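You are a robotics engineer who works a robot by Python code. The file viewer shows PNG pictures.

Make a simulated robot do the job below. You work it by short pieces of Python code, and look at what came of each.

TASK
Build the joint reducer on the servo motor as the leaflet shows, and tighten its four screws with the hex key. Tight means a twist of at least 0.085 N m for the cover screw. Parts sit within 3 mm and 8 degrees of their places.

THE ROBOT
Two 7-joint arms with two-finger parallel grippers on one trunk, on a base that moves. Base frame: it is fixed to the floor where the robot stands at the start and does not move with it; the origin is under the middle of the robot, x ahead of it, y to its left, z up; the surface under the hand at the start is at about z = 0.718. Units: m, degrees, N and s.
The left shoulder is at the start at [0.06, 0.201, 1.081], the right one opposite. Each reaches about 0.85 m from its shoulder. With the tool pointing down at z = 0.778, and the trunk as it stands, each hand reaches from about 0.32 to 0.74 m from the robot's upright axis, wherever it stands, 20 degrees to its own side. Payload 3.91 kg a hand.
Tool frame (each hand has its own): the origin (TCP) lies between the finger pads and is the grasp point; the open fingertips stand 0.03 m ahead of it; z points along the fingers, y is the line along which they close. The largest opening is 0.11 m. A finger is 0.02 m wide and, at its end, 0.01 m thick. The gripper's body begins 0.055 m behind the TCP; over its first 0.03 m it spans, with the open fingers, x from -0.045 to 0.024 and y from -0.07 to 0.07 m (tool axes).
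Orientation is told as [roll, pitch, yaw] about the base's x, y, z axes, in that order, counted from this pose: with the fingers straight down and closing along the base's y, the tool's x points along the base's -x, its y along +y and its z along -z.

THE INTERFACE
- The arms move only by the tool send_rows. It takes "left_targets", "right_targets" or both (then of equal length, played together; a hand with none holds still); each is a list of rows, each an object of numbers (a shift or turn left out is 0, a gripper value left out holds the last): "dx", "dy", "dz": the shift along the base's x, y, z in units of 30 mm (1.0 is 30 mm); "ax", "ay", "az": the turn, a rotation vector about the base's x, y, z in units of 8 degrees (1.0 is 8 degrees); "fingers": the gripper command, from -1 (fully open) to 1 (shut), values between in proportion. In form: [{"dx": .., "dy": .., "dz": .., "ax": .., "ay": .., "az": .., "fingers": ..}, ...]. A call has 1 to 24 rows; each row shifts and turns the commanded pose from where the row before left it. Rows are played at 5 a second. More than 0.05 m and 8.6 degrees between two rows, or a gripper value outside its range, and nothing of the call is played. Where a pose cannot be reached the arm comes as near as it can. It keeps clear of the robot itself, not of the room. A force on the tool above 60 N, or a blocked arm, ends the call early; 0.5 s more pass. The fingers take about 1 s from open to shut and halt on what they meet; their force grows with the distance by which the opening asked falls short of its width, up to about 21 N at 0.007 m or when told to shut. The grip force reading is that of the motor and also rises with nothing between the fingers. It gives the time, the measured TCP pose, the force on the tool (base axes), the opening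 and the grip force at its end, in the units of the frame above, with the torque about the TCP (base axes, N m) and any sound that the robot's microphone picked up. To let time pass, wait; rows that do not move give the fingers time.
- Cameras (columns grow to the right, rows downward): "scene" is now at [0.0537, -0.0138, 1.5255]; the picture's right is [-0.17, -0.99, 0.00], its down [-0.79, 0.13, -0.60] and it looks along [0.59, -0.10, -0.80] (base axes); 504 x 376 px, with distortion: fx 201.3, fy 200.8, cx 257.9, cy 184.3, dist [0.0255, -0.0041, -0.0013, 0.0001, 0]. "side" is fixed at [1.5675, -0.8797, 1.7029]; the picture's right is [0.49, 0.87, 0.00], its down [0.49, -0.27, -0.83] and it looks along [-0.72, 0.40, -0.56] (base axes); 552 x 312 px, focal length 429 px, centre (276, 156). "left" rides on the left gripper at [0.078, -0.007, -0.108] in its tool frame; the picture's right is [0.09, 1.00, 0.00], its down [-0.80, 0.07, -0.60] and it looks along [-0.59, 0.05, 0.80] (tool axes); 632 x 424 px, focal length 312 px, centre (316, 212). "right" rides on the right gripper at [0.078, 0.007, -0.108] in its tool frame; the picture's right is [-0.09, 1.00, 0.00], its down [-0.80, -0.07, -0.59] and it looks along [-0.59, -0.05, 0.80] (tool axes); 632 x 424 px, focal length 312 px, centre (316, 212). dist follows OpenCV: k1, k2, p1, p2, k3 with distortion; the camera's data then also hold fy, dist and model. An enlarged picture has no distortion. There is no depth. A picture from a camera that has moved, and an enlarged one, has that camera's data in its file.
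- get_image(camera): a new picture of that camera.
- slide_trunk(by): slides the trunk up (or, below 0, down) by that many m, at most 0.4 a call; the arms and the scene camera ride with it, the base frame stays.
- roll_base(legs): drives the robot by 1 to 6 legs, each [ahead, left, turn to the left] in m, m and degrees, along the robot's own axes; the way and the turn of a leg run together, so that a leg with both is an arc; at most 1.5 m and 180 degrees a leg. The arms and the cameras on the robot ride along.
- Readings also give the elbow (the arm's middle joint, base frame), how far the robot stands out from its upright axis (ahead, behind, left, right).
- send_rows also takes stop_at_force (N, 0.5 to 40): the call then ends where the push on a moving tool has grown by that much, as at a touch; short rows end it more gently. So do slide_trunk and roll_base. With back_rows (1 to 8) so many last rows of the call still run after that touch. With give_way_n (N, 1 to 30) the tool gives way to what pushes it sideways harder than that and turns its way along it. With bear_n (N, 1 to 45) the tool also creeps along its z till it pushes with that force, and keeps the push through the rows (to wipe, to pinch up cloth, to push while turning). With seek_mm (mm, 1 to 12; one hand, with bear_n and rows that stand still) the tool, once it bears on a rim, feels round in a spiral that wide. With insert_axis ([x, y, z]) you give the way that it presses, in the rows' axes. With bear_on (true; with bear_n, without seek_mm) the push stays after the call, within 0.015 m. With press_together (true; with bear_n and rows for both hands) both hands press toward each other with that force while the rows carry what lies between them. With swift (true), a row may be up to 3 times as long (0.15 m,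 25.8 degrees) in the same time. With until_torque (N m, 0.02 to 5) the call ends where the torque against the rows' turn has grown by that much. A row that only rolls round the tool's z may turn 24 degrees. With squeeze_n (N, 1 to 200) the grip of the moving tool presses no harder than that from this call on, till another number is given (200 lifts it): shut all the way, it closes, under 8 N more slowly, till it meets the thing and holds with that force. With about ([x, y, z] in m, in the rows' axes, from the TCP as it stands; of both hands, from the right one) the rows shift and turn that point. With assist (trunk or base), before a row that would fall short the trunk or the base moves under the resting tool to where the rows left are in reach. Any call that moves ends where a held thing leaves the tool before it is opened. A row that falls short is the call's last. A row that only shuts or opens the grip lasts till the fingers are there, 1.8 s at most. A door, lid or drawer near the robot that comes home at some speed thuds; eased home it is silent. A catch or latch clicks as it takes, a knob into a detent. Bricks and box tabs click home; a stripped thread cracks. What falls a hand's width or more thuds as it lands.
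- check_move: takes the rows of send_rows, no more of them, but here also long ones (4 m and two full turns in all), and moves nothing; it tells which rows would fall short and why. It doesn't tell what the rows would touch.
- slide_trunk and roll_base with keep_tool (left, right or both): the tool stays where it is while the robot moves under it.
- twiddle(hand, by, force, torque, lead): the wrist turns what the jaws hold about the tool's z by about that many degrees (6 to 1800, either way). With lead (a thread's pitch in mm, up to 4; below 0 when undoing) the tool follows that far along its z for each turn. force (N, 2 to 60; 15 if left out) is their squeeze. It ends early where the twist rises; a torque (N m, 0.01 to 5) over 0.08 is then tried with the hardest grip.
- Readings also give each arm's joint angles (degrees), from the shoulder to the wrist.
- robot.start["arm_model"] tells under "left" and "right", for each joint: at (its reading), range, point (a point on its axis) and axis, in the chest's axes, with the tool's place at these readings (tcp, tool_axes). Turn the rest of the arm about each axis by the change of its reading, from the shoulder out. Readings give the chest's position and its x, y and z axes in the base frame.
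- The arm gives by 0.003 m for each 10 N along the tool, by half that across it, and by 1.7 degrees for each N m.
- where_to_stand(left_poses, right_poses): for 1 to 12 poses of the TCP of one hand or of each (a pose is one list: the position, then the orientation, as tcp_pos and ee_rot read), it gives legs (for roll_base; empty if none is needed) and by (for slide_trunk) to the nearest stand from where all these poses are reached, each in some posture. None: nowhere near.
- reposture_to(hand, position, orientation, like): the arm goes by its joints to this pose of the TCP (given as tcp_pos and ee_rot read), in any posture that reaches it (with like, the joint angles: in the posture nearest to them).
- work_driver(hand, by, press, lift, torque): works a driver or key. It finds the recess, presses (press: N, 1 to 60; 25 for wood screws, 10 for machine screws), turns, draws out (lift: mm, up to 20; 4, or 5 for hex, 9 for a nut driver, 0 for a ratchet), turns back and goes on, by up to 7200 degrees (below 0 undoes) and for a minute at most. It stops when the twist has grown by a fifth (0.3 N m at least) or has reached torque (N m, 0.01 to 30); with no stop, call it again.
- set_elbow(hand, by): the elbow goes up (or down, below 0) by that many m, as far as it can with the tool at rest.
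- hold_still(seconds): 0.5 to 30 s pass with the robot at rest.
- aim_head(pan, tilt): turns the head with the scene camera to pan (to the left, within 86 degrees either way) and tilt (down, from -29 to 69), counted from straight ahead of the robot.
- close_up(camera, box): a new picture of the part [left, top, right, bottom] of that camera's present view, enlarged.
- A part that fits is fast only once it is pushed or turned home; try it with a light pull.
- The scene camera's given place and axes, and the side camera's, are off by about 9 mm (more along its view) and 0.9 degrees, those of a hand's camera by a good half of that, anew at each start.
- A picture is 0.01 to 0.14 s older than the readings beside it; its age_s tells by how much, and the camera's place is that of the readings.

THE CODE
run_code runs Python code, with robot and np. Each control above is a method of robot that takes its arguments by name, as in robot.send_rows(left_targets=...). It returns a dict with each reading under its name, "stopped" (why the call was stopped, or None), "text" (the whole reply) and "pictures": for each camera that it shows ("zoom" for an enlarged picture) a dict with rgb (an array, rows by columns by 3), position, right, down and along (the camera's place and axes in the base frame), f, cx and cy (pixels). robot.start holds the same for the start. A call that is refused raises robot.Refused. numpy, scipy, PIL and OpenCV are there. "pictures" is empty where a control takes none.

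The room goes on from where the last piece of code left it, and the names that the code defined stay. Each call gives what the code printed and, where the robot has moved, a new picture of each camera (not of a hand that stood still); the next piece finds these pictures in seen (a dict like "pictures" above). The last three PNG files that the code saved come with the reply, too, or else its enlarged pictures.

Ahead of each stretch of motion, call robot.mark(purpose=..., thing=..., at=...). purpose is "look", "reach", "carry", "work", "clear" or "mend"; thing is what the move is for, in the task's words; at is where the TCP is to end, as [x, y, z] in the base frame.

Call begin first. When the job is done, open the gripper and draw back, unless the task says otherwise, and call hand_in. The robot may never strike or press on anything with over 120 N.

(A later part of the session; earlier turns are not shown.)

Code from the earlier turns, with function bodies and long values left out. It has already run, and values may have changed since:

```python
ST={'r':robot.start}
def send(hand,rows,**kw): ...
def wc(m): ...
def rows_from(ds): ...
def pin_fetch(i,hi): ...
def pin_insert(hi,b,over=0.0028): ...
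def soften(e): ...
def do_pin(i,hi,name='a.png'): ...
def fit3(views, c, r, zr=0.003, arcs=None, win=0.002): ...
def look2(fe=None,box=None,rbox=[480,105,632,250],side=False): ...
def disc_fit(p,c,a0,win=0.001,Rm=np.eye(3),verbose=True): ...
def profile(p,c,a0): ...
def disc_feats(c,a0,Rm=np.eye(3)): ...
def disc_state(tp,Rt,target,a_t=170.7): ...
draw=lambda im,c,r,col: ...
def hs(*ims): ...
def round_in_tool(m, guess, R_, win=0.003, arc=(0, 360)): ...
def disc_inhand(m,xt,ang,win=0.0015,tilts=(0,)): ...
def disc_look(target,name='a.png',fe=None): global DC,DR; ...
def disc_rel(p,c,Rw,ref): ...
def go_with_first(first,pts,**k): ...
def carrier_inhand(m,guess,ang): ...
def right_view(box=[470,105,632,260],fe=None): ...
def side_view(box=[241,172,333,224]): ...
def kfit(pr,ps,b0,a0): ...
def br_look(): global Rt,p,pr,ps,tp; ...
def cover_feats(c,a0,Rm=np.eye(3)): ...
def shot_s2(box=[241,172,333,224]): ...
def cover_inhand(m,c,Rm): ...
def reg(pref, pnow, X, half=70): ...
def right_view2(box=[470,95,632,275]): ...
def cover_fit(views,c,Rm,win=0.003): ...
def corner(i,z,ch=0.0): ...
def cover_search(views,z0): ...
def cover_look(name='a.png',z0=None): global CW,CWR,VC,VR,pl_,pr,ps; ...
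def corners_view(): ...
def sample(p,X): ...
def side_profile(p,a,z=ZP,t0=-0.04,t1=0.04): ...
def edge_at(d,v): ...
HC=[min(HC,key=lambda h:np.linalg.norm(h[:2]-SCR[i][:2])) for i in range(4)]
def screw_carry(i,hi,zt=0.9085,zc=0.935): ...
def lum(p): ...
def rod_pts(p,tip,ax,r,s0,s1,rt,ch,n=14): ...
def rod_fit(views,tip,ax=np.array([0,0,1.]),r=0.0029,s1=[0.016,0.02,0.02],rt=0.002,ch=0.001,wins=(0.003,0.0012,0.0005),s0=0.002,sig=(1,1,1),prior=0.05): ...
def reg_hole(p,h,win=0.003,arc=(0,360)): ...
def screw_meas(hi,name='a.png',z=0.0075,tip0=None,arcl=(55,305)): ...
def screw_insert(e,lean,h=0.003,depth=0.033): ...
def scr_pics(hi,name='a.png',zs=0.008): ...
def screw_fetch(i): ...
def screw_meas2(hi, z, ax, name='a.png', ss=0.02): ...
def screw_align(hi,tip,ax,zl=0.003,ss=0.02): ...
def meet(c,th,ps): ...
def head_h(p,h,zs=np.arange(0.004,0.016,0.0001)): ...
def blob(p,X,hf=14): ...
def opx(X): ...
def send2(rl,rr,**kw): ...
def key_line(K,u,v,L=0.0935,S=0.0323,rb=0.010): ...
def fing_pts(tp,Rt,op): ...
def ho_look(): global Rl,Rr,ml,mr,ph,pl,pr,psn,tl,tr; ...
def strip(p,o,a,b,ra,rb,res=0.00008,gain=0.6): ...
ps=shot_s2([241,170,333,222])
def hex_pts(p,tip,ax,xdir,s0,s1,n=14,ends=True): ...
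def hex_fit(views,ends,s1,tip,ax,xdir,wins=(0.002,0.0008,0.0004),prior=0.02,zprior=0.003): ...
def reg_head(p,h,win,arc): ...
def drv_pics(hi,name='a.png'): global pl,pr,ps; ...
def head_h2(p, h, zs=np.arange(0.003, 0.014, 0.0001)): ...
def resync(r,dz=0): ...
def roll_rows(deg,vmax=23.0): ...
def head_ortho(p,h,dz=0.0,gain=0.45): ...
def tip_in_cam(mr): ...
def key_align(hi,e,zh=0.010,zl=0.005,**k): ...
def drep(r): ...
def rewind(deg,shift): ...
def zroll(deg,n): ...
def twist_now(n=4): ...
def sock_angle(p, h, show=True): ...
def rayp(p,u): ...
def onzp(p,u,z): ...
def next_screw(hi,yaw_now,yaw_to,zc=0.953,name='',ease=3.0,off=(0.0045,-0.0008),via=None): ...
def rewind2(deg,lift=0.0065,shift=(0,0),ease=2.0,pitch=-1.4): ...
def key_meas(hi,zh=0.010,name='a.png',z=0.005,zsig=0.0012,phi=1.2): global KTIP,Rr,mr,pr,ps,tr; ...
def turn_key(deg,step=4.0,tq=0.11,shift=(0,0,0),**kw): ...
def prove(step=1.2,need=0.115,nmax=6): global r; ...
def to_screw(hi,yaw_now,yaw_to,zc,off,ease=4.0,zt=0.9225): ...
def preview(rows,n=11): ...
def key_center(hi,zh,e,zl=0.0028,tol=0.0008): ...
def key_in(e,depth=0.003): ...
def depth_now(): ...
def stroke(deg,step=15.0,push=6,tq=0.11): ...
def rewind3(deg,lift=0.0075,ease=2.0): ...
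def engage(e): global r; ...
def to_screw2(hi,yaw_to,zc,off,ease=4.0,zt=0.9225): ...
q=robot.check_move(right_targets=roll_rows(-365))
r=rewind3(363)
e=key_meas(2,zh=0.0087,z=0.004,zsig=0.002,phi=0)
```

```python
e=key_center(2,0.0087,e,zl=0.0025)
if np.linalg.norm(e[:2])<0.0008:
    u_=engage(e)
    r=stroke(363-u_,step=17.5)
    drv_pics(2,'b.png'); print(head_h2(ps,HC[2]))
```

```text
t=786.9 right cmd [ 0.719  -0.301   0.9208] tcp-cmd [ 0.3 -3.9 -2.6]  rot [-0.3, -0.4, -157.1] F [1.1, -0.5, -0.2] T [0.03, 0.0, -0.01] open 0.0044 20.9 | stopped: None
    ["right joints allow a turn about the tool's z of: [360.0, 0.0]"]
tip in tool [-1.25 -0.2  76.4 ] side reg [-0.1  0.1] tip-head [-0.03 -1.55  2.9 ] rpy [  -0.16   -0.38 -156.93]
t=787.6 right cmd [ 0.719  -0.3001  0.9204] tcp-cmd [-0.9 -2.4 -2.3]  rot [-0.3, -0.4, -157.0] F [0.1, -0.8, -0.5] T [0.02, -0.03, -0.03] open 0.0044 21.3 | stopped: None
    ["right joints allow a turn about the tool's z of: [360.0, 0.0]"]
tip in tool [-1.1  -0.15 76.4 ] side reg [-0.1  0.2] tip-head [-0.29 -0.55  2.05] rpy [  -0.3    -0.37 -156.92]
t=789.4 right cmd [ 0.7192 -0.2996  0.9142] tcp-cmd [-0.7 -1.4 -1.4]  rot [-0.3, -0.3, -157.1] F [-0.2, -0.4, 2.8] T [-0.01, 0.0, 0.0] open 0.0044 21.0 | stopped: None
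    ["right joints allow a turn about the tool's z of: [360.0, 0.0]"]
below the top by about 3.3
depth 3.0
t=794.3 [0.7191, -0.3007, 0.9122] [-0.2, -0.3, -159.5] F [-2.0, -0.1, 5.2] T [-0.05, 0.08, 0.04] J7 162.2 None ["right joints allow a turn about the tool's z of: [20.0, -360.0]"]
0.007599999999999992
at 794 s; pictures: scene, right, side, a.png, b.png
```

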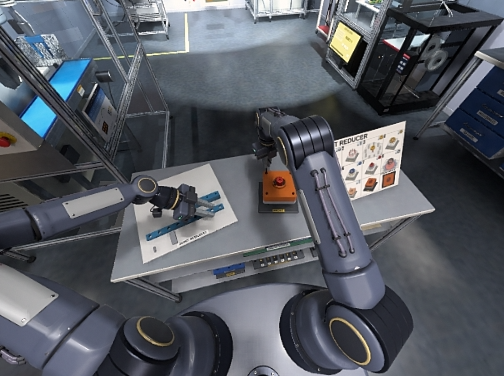

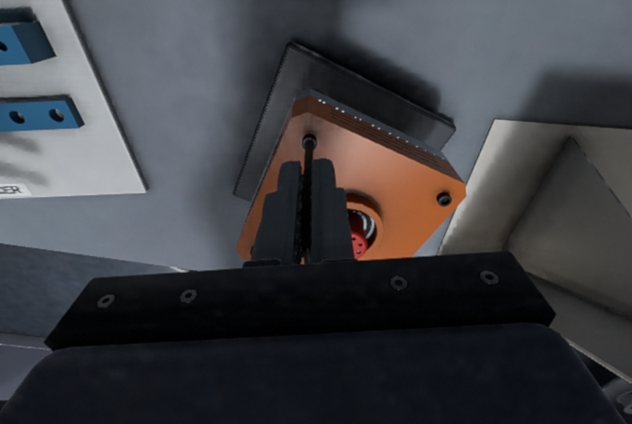

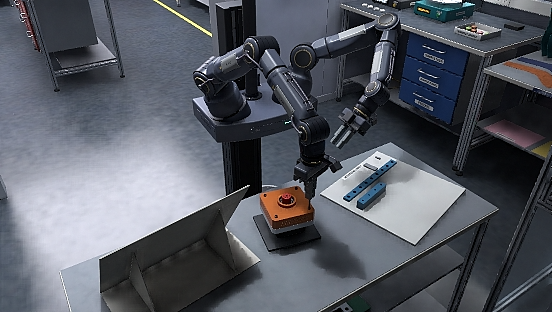

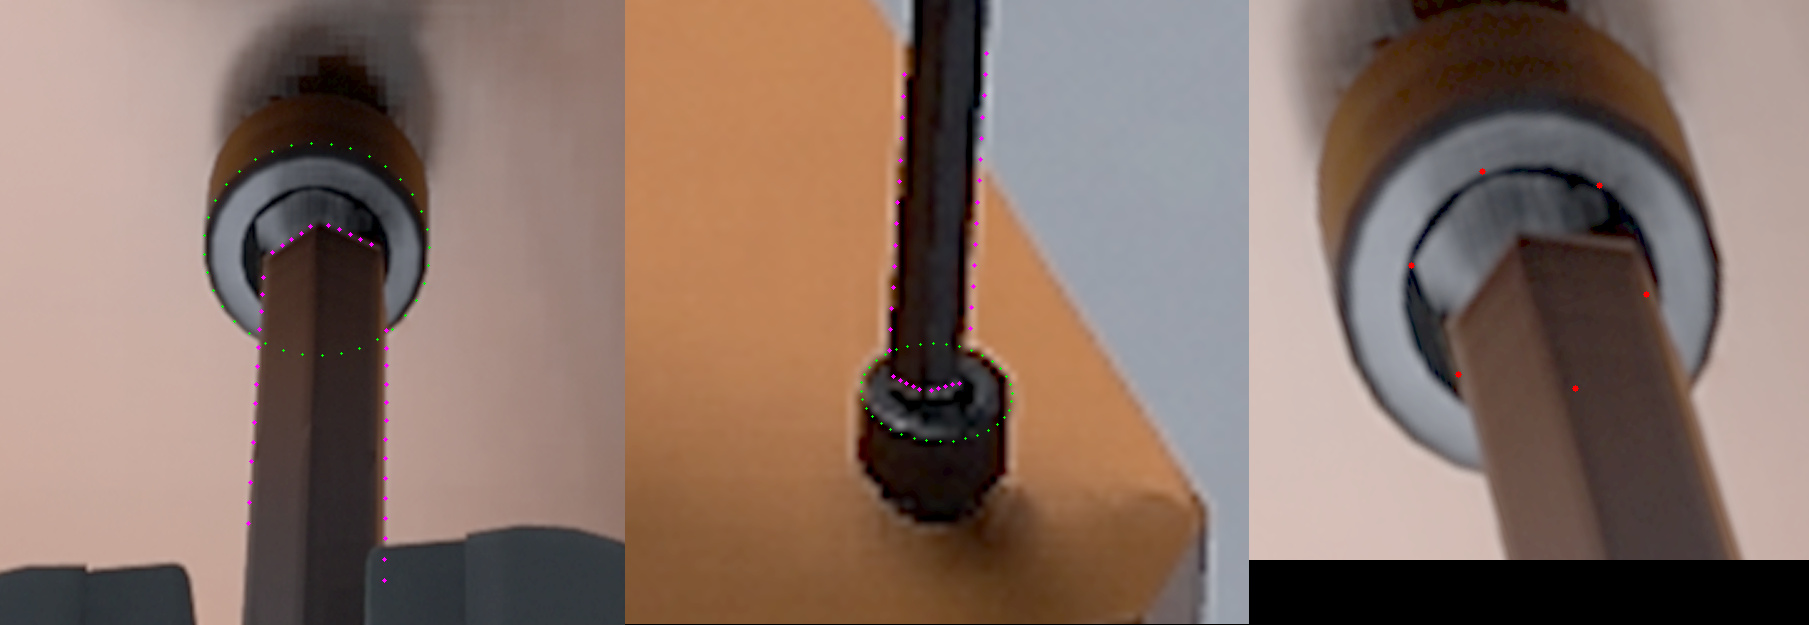

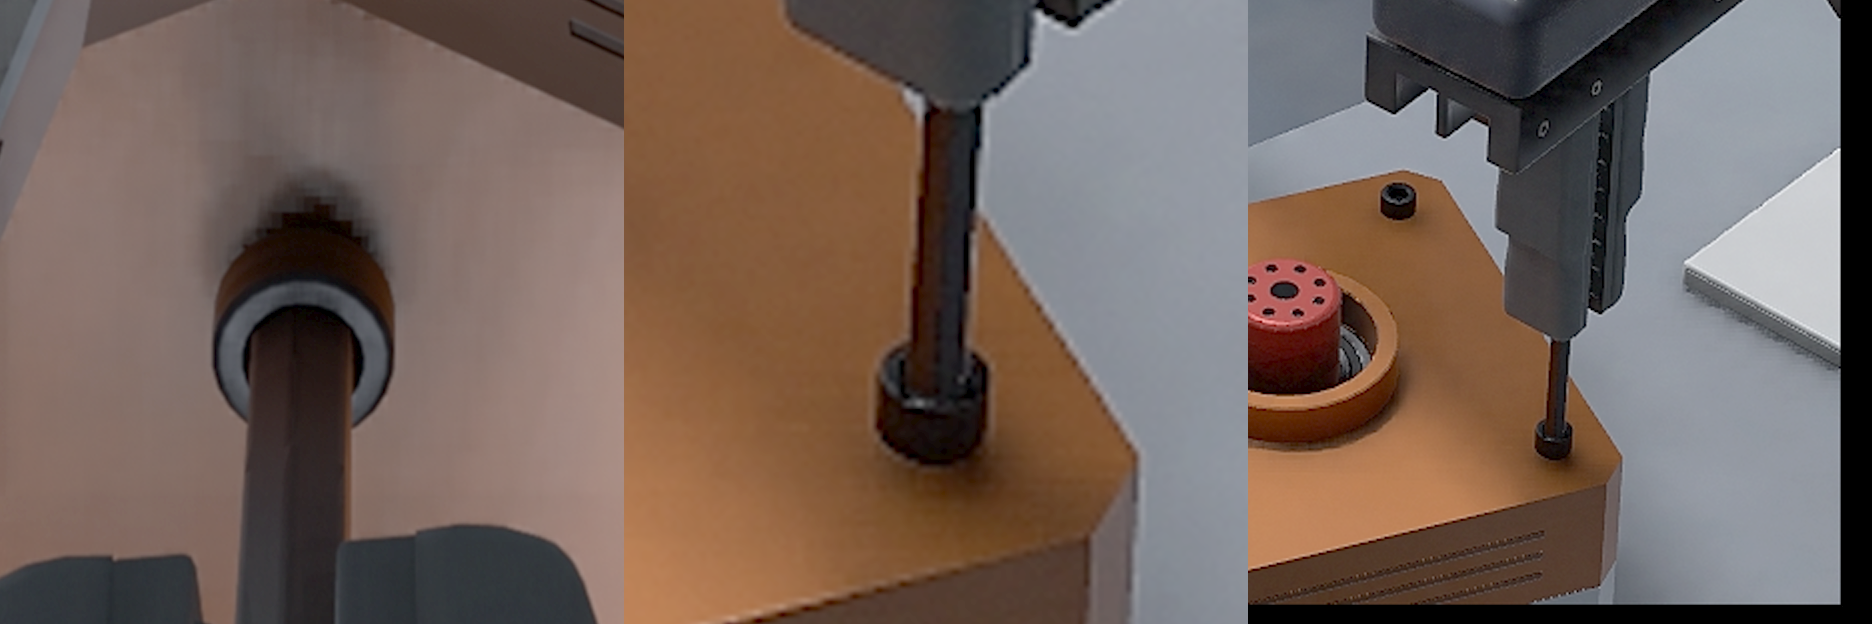

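```python
r=rewind3(363,lift=0.0085)
e=key_meas(2,zh=0.0076,z=0.004,zsig=0.002,phi=0)
if np.linalg.norm(e[:2])>0.0008: e=key_center(2,0.0076,e,zl=0.0025)
if np.linalg.norm(e[:2])<0.0008:
    u_=engage(e)
    r=stroke(363-u_,step=17.5)
    drv_pics(2,'b.png'); print(head_h2(ps,HC[2]))
```

```text
t=798.5 right cmd [ 0.7192 -0.2997  0.9207] tcp-cmd [ 0.2 -2.3 -0.9]  rot [0.0, -0.2, -157.0] F [-0.2, 0.5, -0.4] T [-0.01, 0.0, -0.05] open 0.0044 21.2 | stopped: None
    ["right joints allow a turn about the tool's z of: [360.0, 0.0]"]
tip in tool [-1.1  -0.15 76.4 ] side reg [-0.2 -0. ] tip-head [-0.09  0.23  4.25] rpy [   0.11   -0.28 -156.94]
t=800.3 right cmd [ 0.7193 -0.2999  0.9122] tcp-cmd [-0.5 -2.1  0.1]  rot [-0.1, 0.0, -156.6] F [-0.9, 0.8, 4.0] T [0.06, -0.03, -0.02] open 0.0044 21.6 | stopped: None
    ["right joints allow a turn about the tool's z of: [360.0, 0.0]"]
below the top by about 3.1
depth 3.2
t=805.2 [0.7196, -0.3018, 0.9116] [-0.1, -0.1, -159.8] F [0.8, 0.0, 5.5] T [0.02, -0.08, 0.0] J7 161.9 None ["right joints allow a turn about the tool's z of: [20.0, -360.0]"]
0.013899999999999982
at 805 s; pictures: scene, side, a.png, b.png
```

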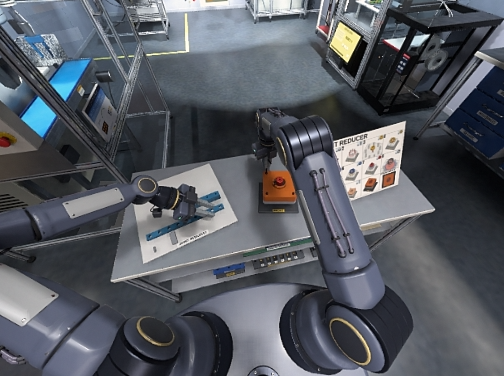

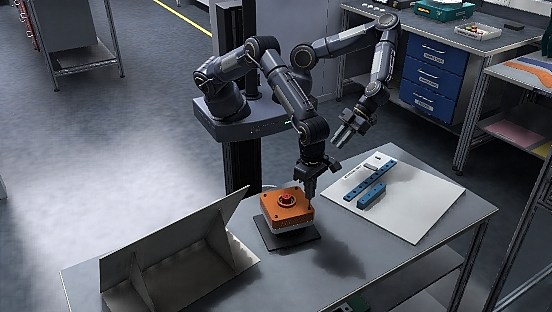

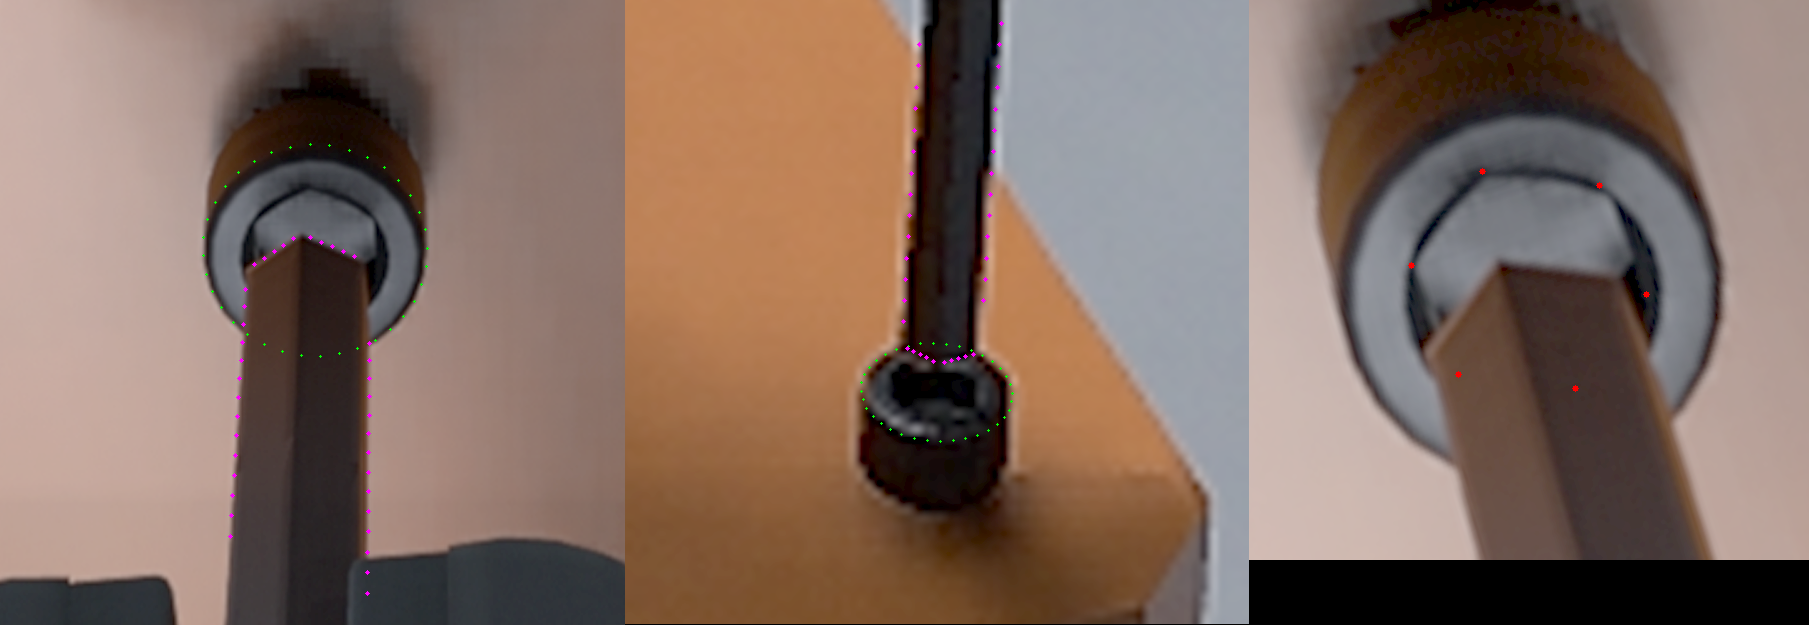

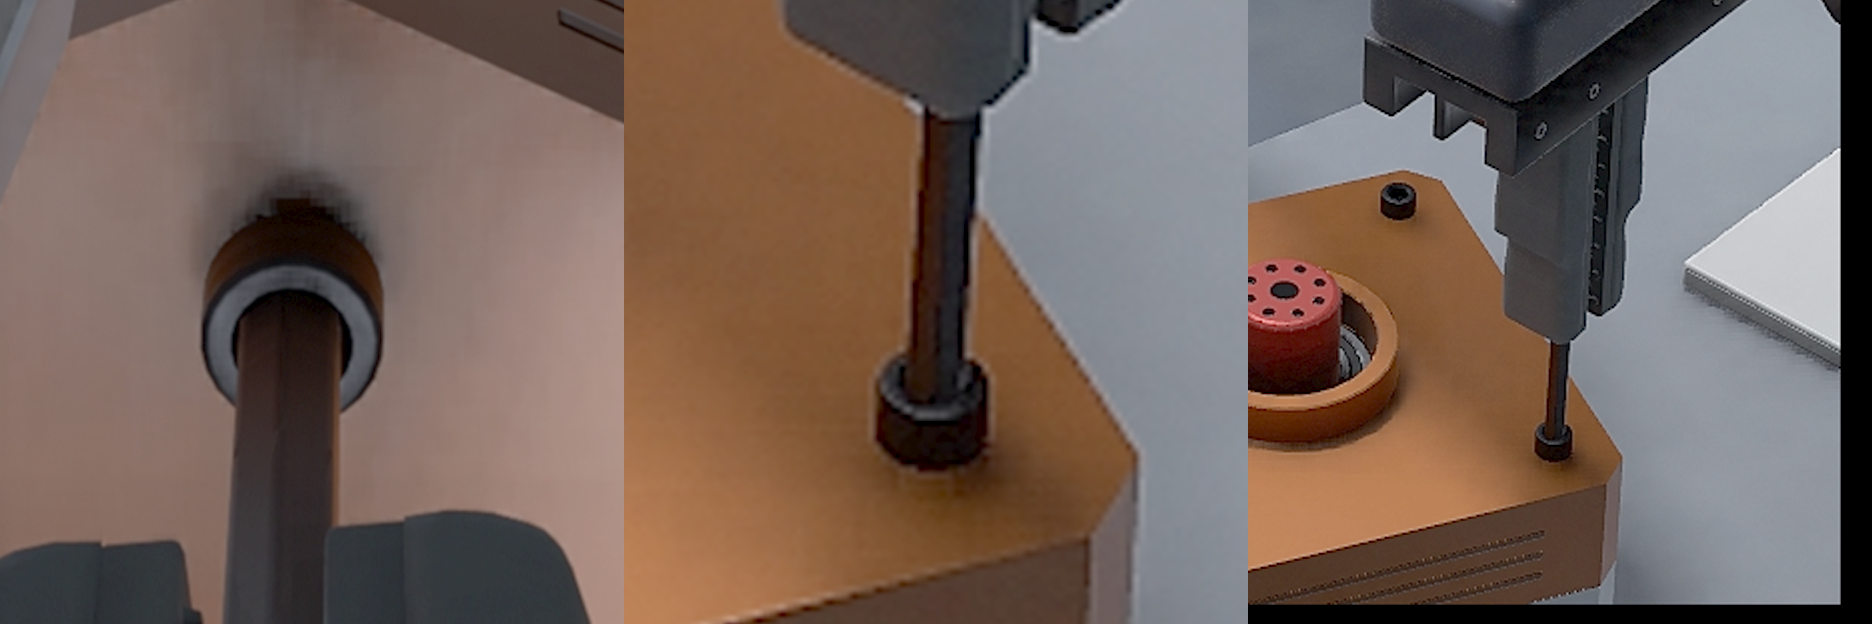

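```python
print('head',head_h2(ps,HC[2],zs=np.arange(0.004,0.009,0.0001)))
r=rewind3(363,lift=0.0085)
e=key_meas(2,zh=0.0066,z=0.004,zsig=0.002,phi=0)
if np.linalg.norm(e[:2])>0.0008: e=key_center(2,0.0066,e,zl=0.0025)
if np.linalg.norm(e[:2])<0.0008:
    u_=engage(e)
    r=stroke(205-u_,step=14)
    drv_pics(2,'b.png'); print(head_h2(ps,HC[2],zs=np.arange(0.004,0.009,0.0001)))
```

```text
head 0.006400000000000006
t=809.7 right cmd [ 0.7193 -0.2999  0.9201] tcp-cmd [-0.2 -1.9 -1.4]  rot [-0.1, -0.2, -157.1] F [1.0, 0.2, 0.3] T [0.03, 0.03, -0.04] open 0.0044 20.7 | stopped: None
    ["right joints allow a turn about the tool's z of: [360.0, 0.0]"]
tip in tool [-1.05 -0.15 76.4 ] side reg [-0.1 -0. ] tip-head [-0.03 -0.35  4.4 ] rpy [   0.09   -0.22 -157.02]
t=811.4 right cmd [ 0.7194 -0.2996  0.9115] tcp-cmd [-2.2 -2.  -0.2]  rot [0.2, 0.0, -157.2] F [2.0, -0.4, 4.1] T [-0.05, -0.14, 0.01] open 0.0044 21.4 | stopped: None
    ["right joints allow a turn about the tool's z of: [360.0, 0.0]"]
below the top by about 3.0
depth 3.2
t=815.0 [0.7168, -0.3011, 0.9107] [-0.1, -0.5, -1.8] F [1.8, 0.1, 6.4] T [0.04, -0.07, 0.02] J7 19.8 None ["right joints allow a turn about the tool's z of: [180.0, -210.0]"]
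0.006300000000000006
at 815 s; pictures: scene, right, side, a.png, b.png
```

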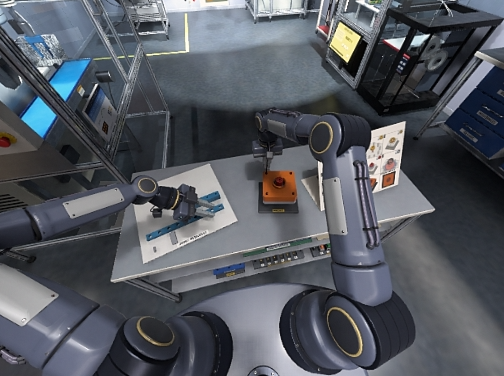

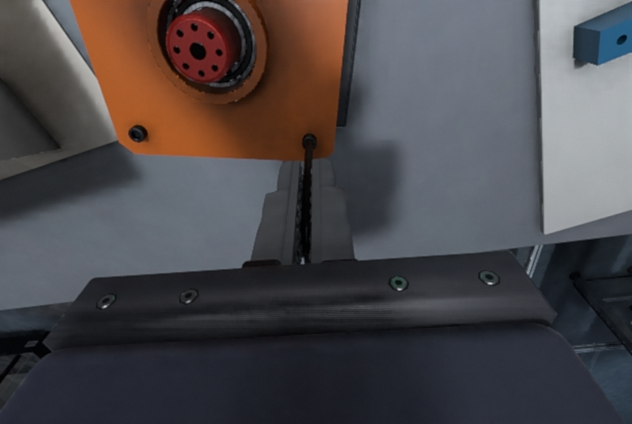

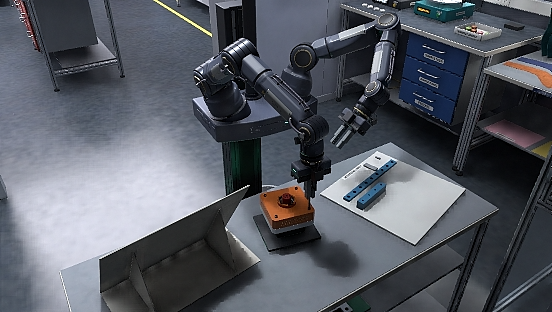

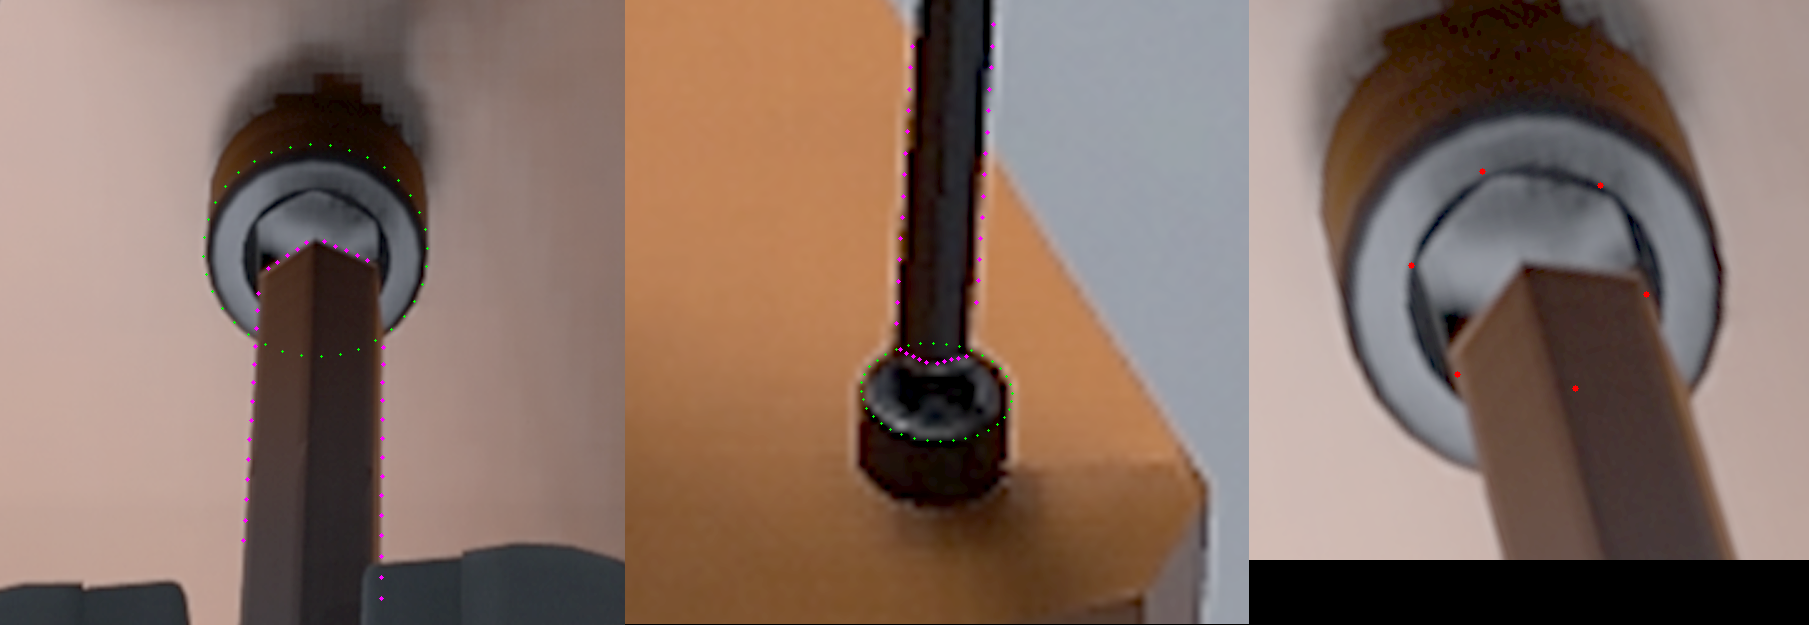

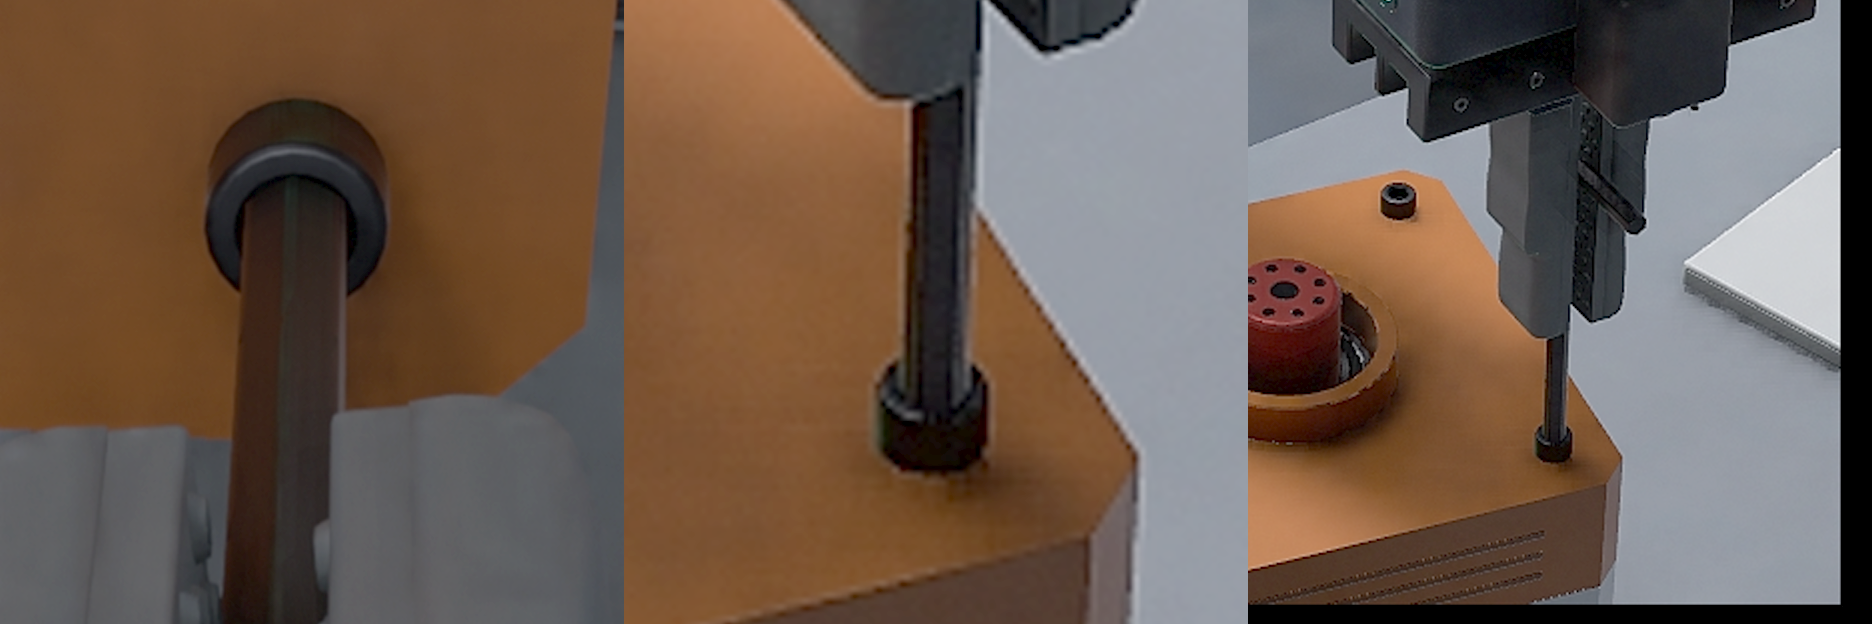

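```python
r=stroke(80,step=3.5,push=6)
if not r['stopped']: r=stroke(80,step=3.5,push=6)
drv_pics(2,'b.png'); print(head_h2(ps,HC[2],zs=np.arange(0.004,0.009,0.0001)))
```

```text
t=820.1 [0.7185, -0.3006, 0.9116] [-0.1, -0.3, -81.6] F [-1.0, -1.1, 7.7] T [0.0, 0.05, 0.0] J7 91.9 None ["right joints allow a turn about the tool's z of: [100.0, -280.0]"]
t=825.3 [0.7197, -0.3022, 0.9093] [-0.2, -0.6, -161.8] F [-0.9, -1.3, 6.6] T [-0.06, 0.01, 0.04] J7 163.3 None ["right joints allow a turn about the tool's z of: [20.0, -360.0]"]
0.005500000000000004
at 825 s; pictures: scene, right, side, b.png
```

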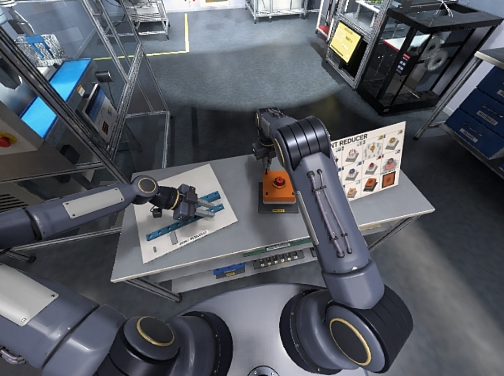

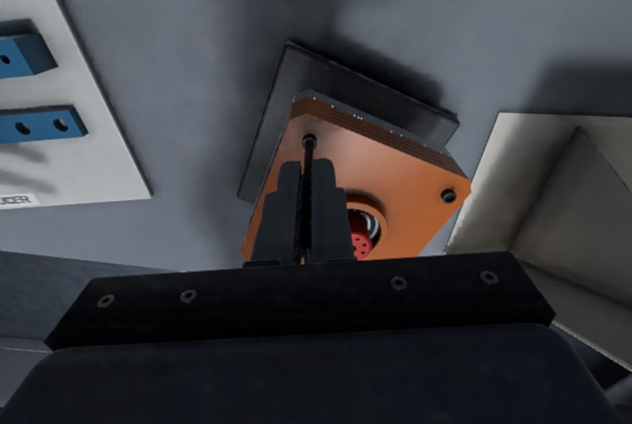

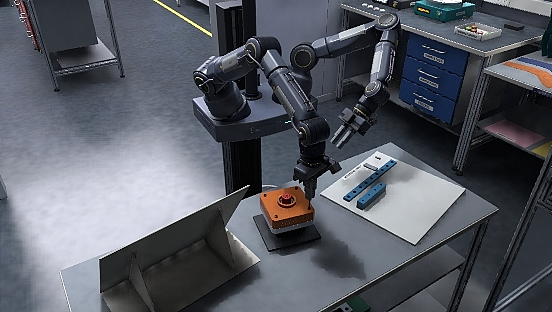

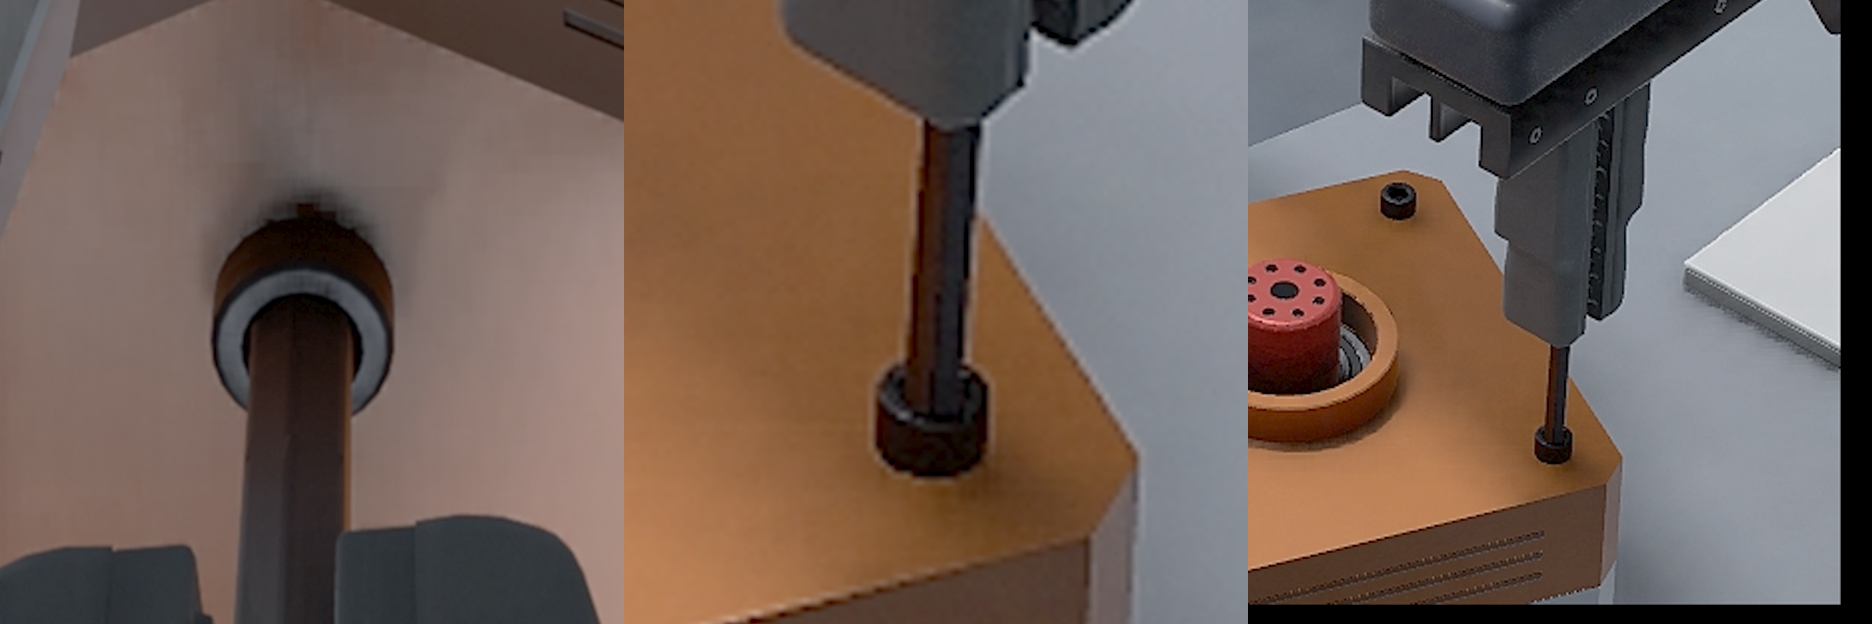

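```python
r=rewind3(243,lift=0.0085)
e=key_meas(2,zh=0.0057,z=0.004,zsig=0.002,phi=0)
if np.linalg.norm(e[:2])>0.0008: e=key_center(2,0.0057,e,zl=0.0025)
print(e)
```

```text
t=828.5 right cmd [ 0.7199 -0.2998  0.9178] tcp-cmd [-1.1 -2.8  0.9]  rot [-0.2, 0.0, 80.9] F [-0.2, 0.1, -1.1] T [0.0, 0.02, -0.02] open 0.0044 21.2 | stopped: None
    ["right joints allow a turn about the tool's z of: [260.0, -120.0]"]
tip in tool [-0.95 -0.1  76.4 ] side reg [-0.1  0.2] tip-head [0.5  0.43 5.6 ] rpy [-0.13 -0.05 81.05]
[0.0005 0.0004 0.0056]
at 828 s; pictures: scene, right, side, a.png
```

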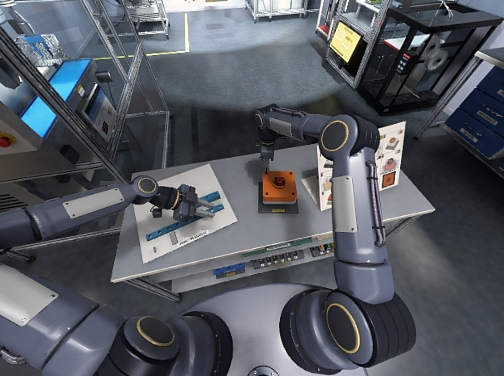

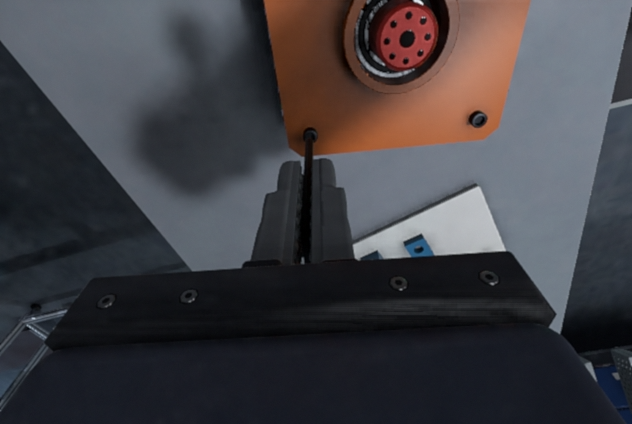

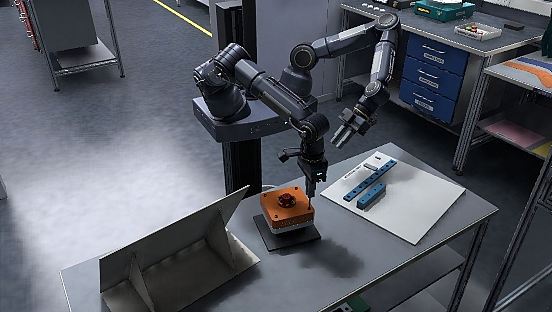

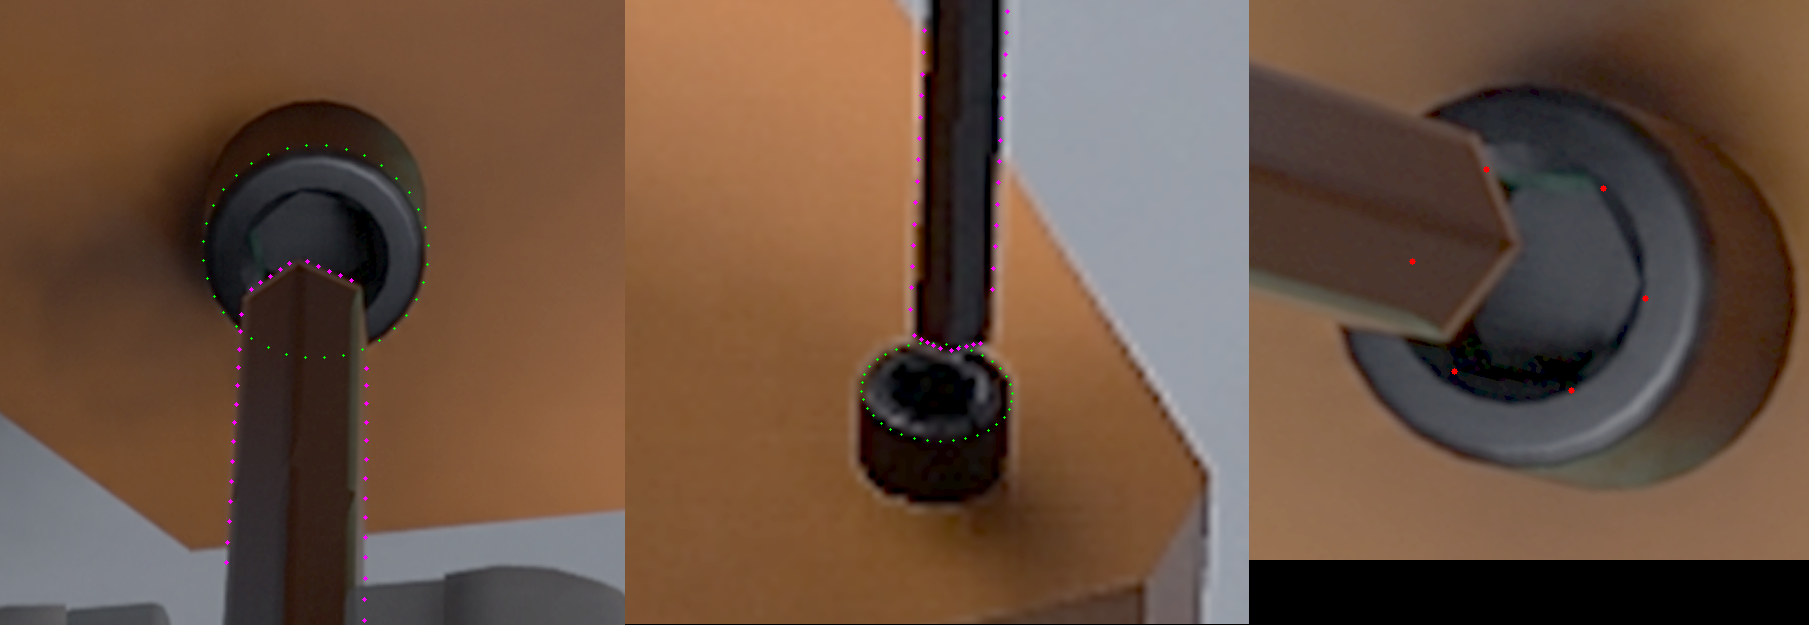

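```python
def key_in2(e,rot=0.0):
    z0=ST['r']['right_tcp_pos'][2]; d=-e[:2]*0.8; h=e[2]
    ds=[np.r_[d*0.6,-(h-0.0008)*0.5],np.r_[d*0.4,-(h-0.0008)*0.5],[0,0,-0.001],[0,0,-0.0012],[0,0,-0.0012],[0,0,-0.001],[0,0,-0.0006]]
    rows=rows_from(ds); rows[0]['az']=rot/16; rows[1]['az']=rot/16
    r=send('right',rows+[dict()],stop_at_force=6)
    if r['stopped']: resync(r)
    s=z0-r['right_tcp_pos'][2]-h; print('below the top by about',round(s*1000,1)); return r,s
r,s=key_in2(e,4.0); dp=depth_now(); print('depth',dp)
if dp>0.0021:
    r=stroke(69,step=3.0,push=6)
drv_pics(2,'b.png'); print(head_h2(ps,HC[2],zs=np.arange(0.004,0.009,0.0001)))
```

```text
t=830.2 right cmd [ 0.7195 -0.3001  0.908 ] tcp-cmd [-0.9 -1.1  3.4]  rot [0.0, -0.1, 84.7] F [-0.9, 0.3, 4.4] T [-0.01, 0.0, 0.01] open 0.0044 20.8 | stopped: None
    ["right joints allow a turn about the tool's z of: [260.0, -120.0]"]
below the top by about 1.7
depth 0.0039000000000000024
t=831.9 [0.7188, -0.3014, 0.9113] [0.1, -0.1, 73.2] F [-0.4, 1.4, -0.6] T [0.07, -0.08, 0.04] J7 -51.1 stopped in row 6 (right hand): the torque grew by the amount asked; the commanded pose is now the measured one ["right joints allow a turn about the tool's z of: [250.0, -130.0]", 'stopped in row 6 (right hand): the torque grew by the amount asked; the commanded pose is now the measured one']
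0.005600000000000004
at 832 s; pictures: scene, right, side, b.png
```

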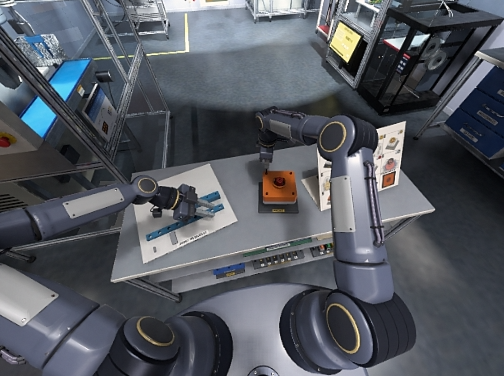

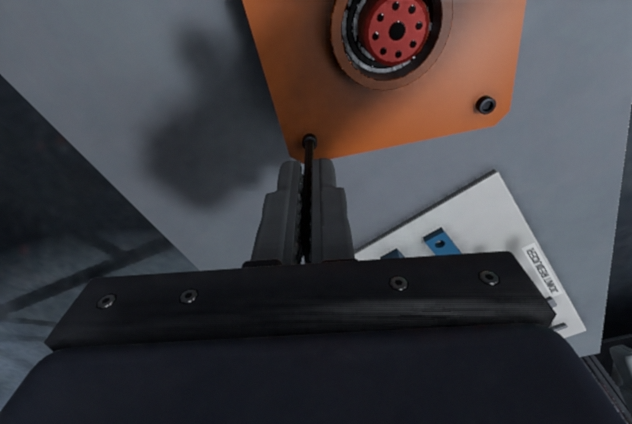

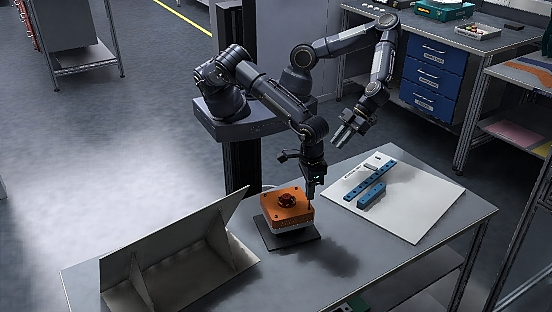

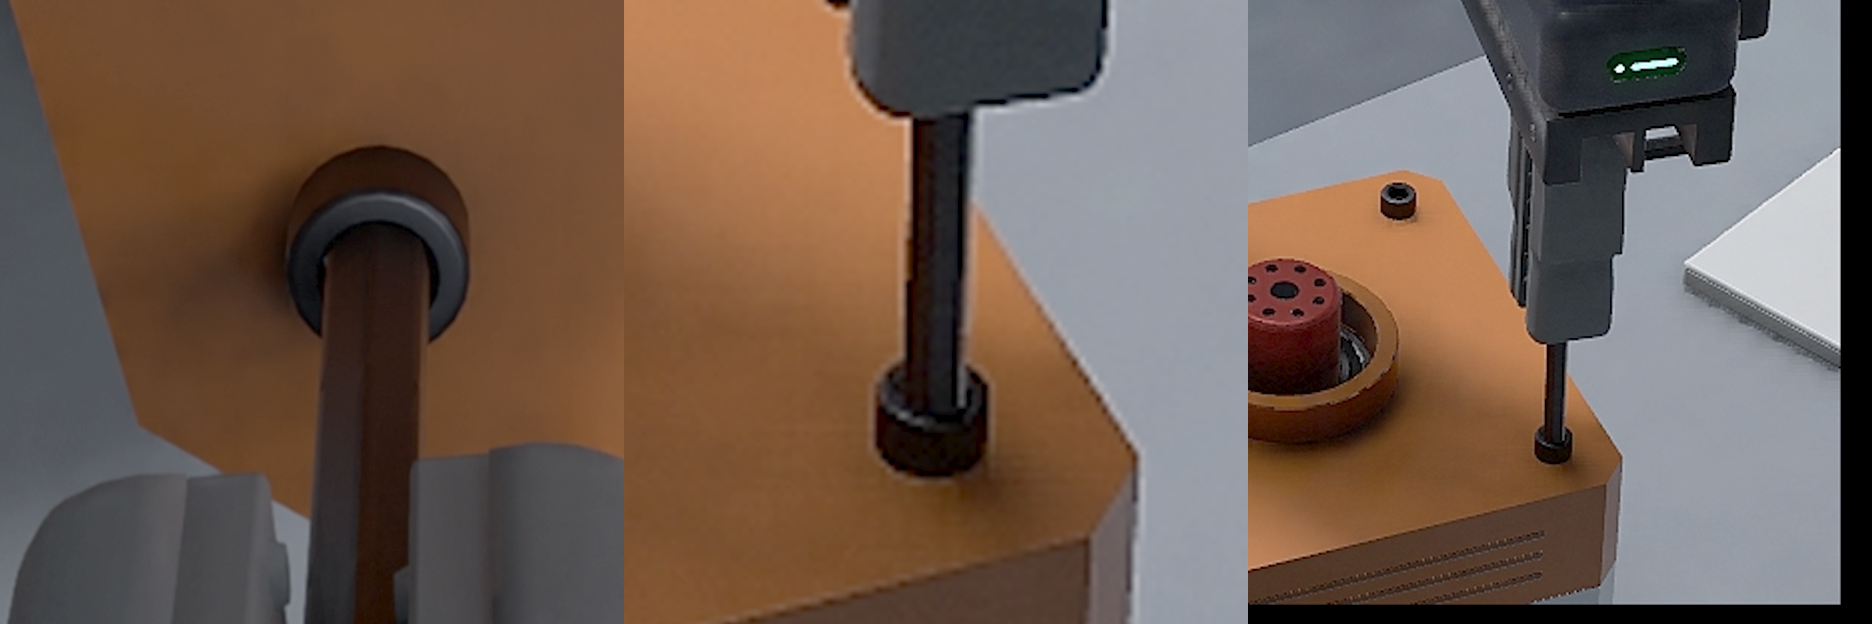

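```python
r=turn_key(2.0,step=1.0,tq=0,shift=(0,0,-0.0012))
prove(step=1.3,need=0.15,nmax=7)
drv_pics(2,'b.png'); print(head_h2(ps,HC[2],zs=np.arange(0.004,0.009,0.0001)))
```

```text
clock: 832.4
right_tcp_pos: [0.7188, -0.3014, 0.9114]
right_ee_rot: [0.1, -0.2, 71.7]
right_wrist_force: [0.4, 1.6, 2.5]
right_wrist_torque: [-0.03, -0.02, 0.13]
right_opening: 0.0044
right_grasp_force: 20.7
right_joint angles: [-3.3, 61.9, 9.7, 57.2, -30.7, 67.3, -49.8]
right_elbow: [0.4491, -0.4136, 1.2366]
right joints allow a turn about the tool's z of: [250.0, -130.0]
0 rolled 1.4 twist 0.110 0.080 open 0.0044 F [0.9, 0.8, 2.9] []
1 rolled 2.8 twist 0.150 0.130 open 0.0049 F [0.7, 1.0, 4.5] []
2 rolled 4.1 twist 0.160 0.140 open 0.0049 F [0.1, 0.6, 3.2] []
0.005600000000000004
at 835 s; pictures: scene, right, side, b.png
```

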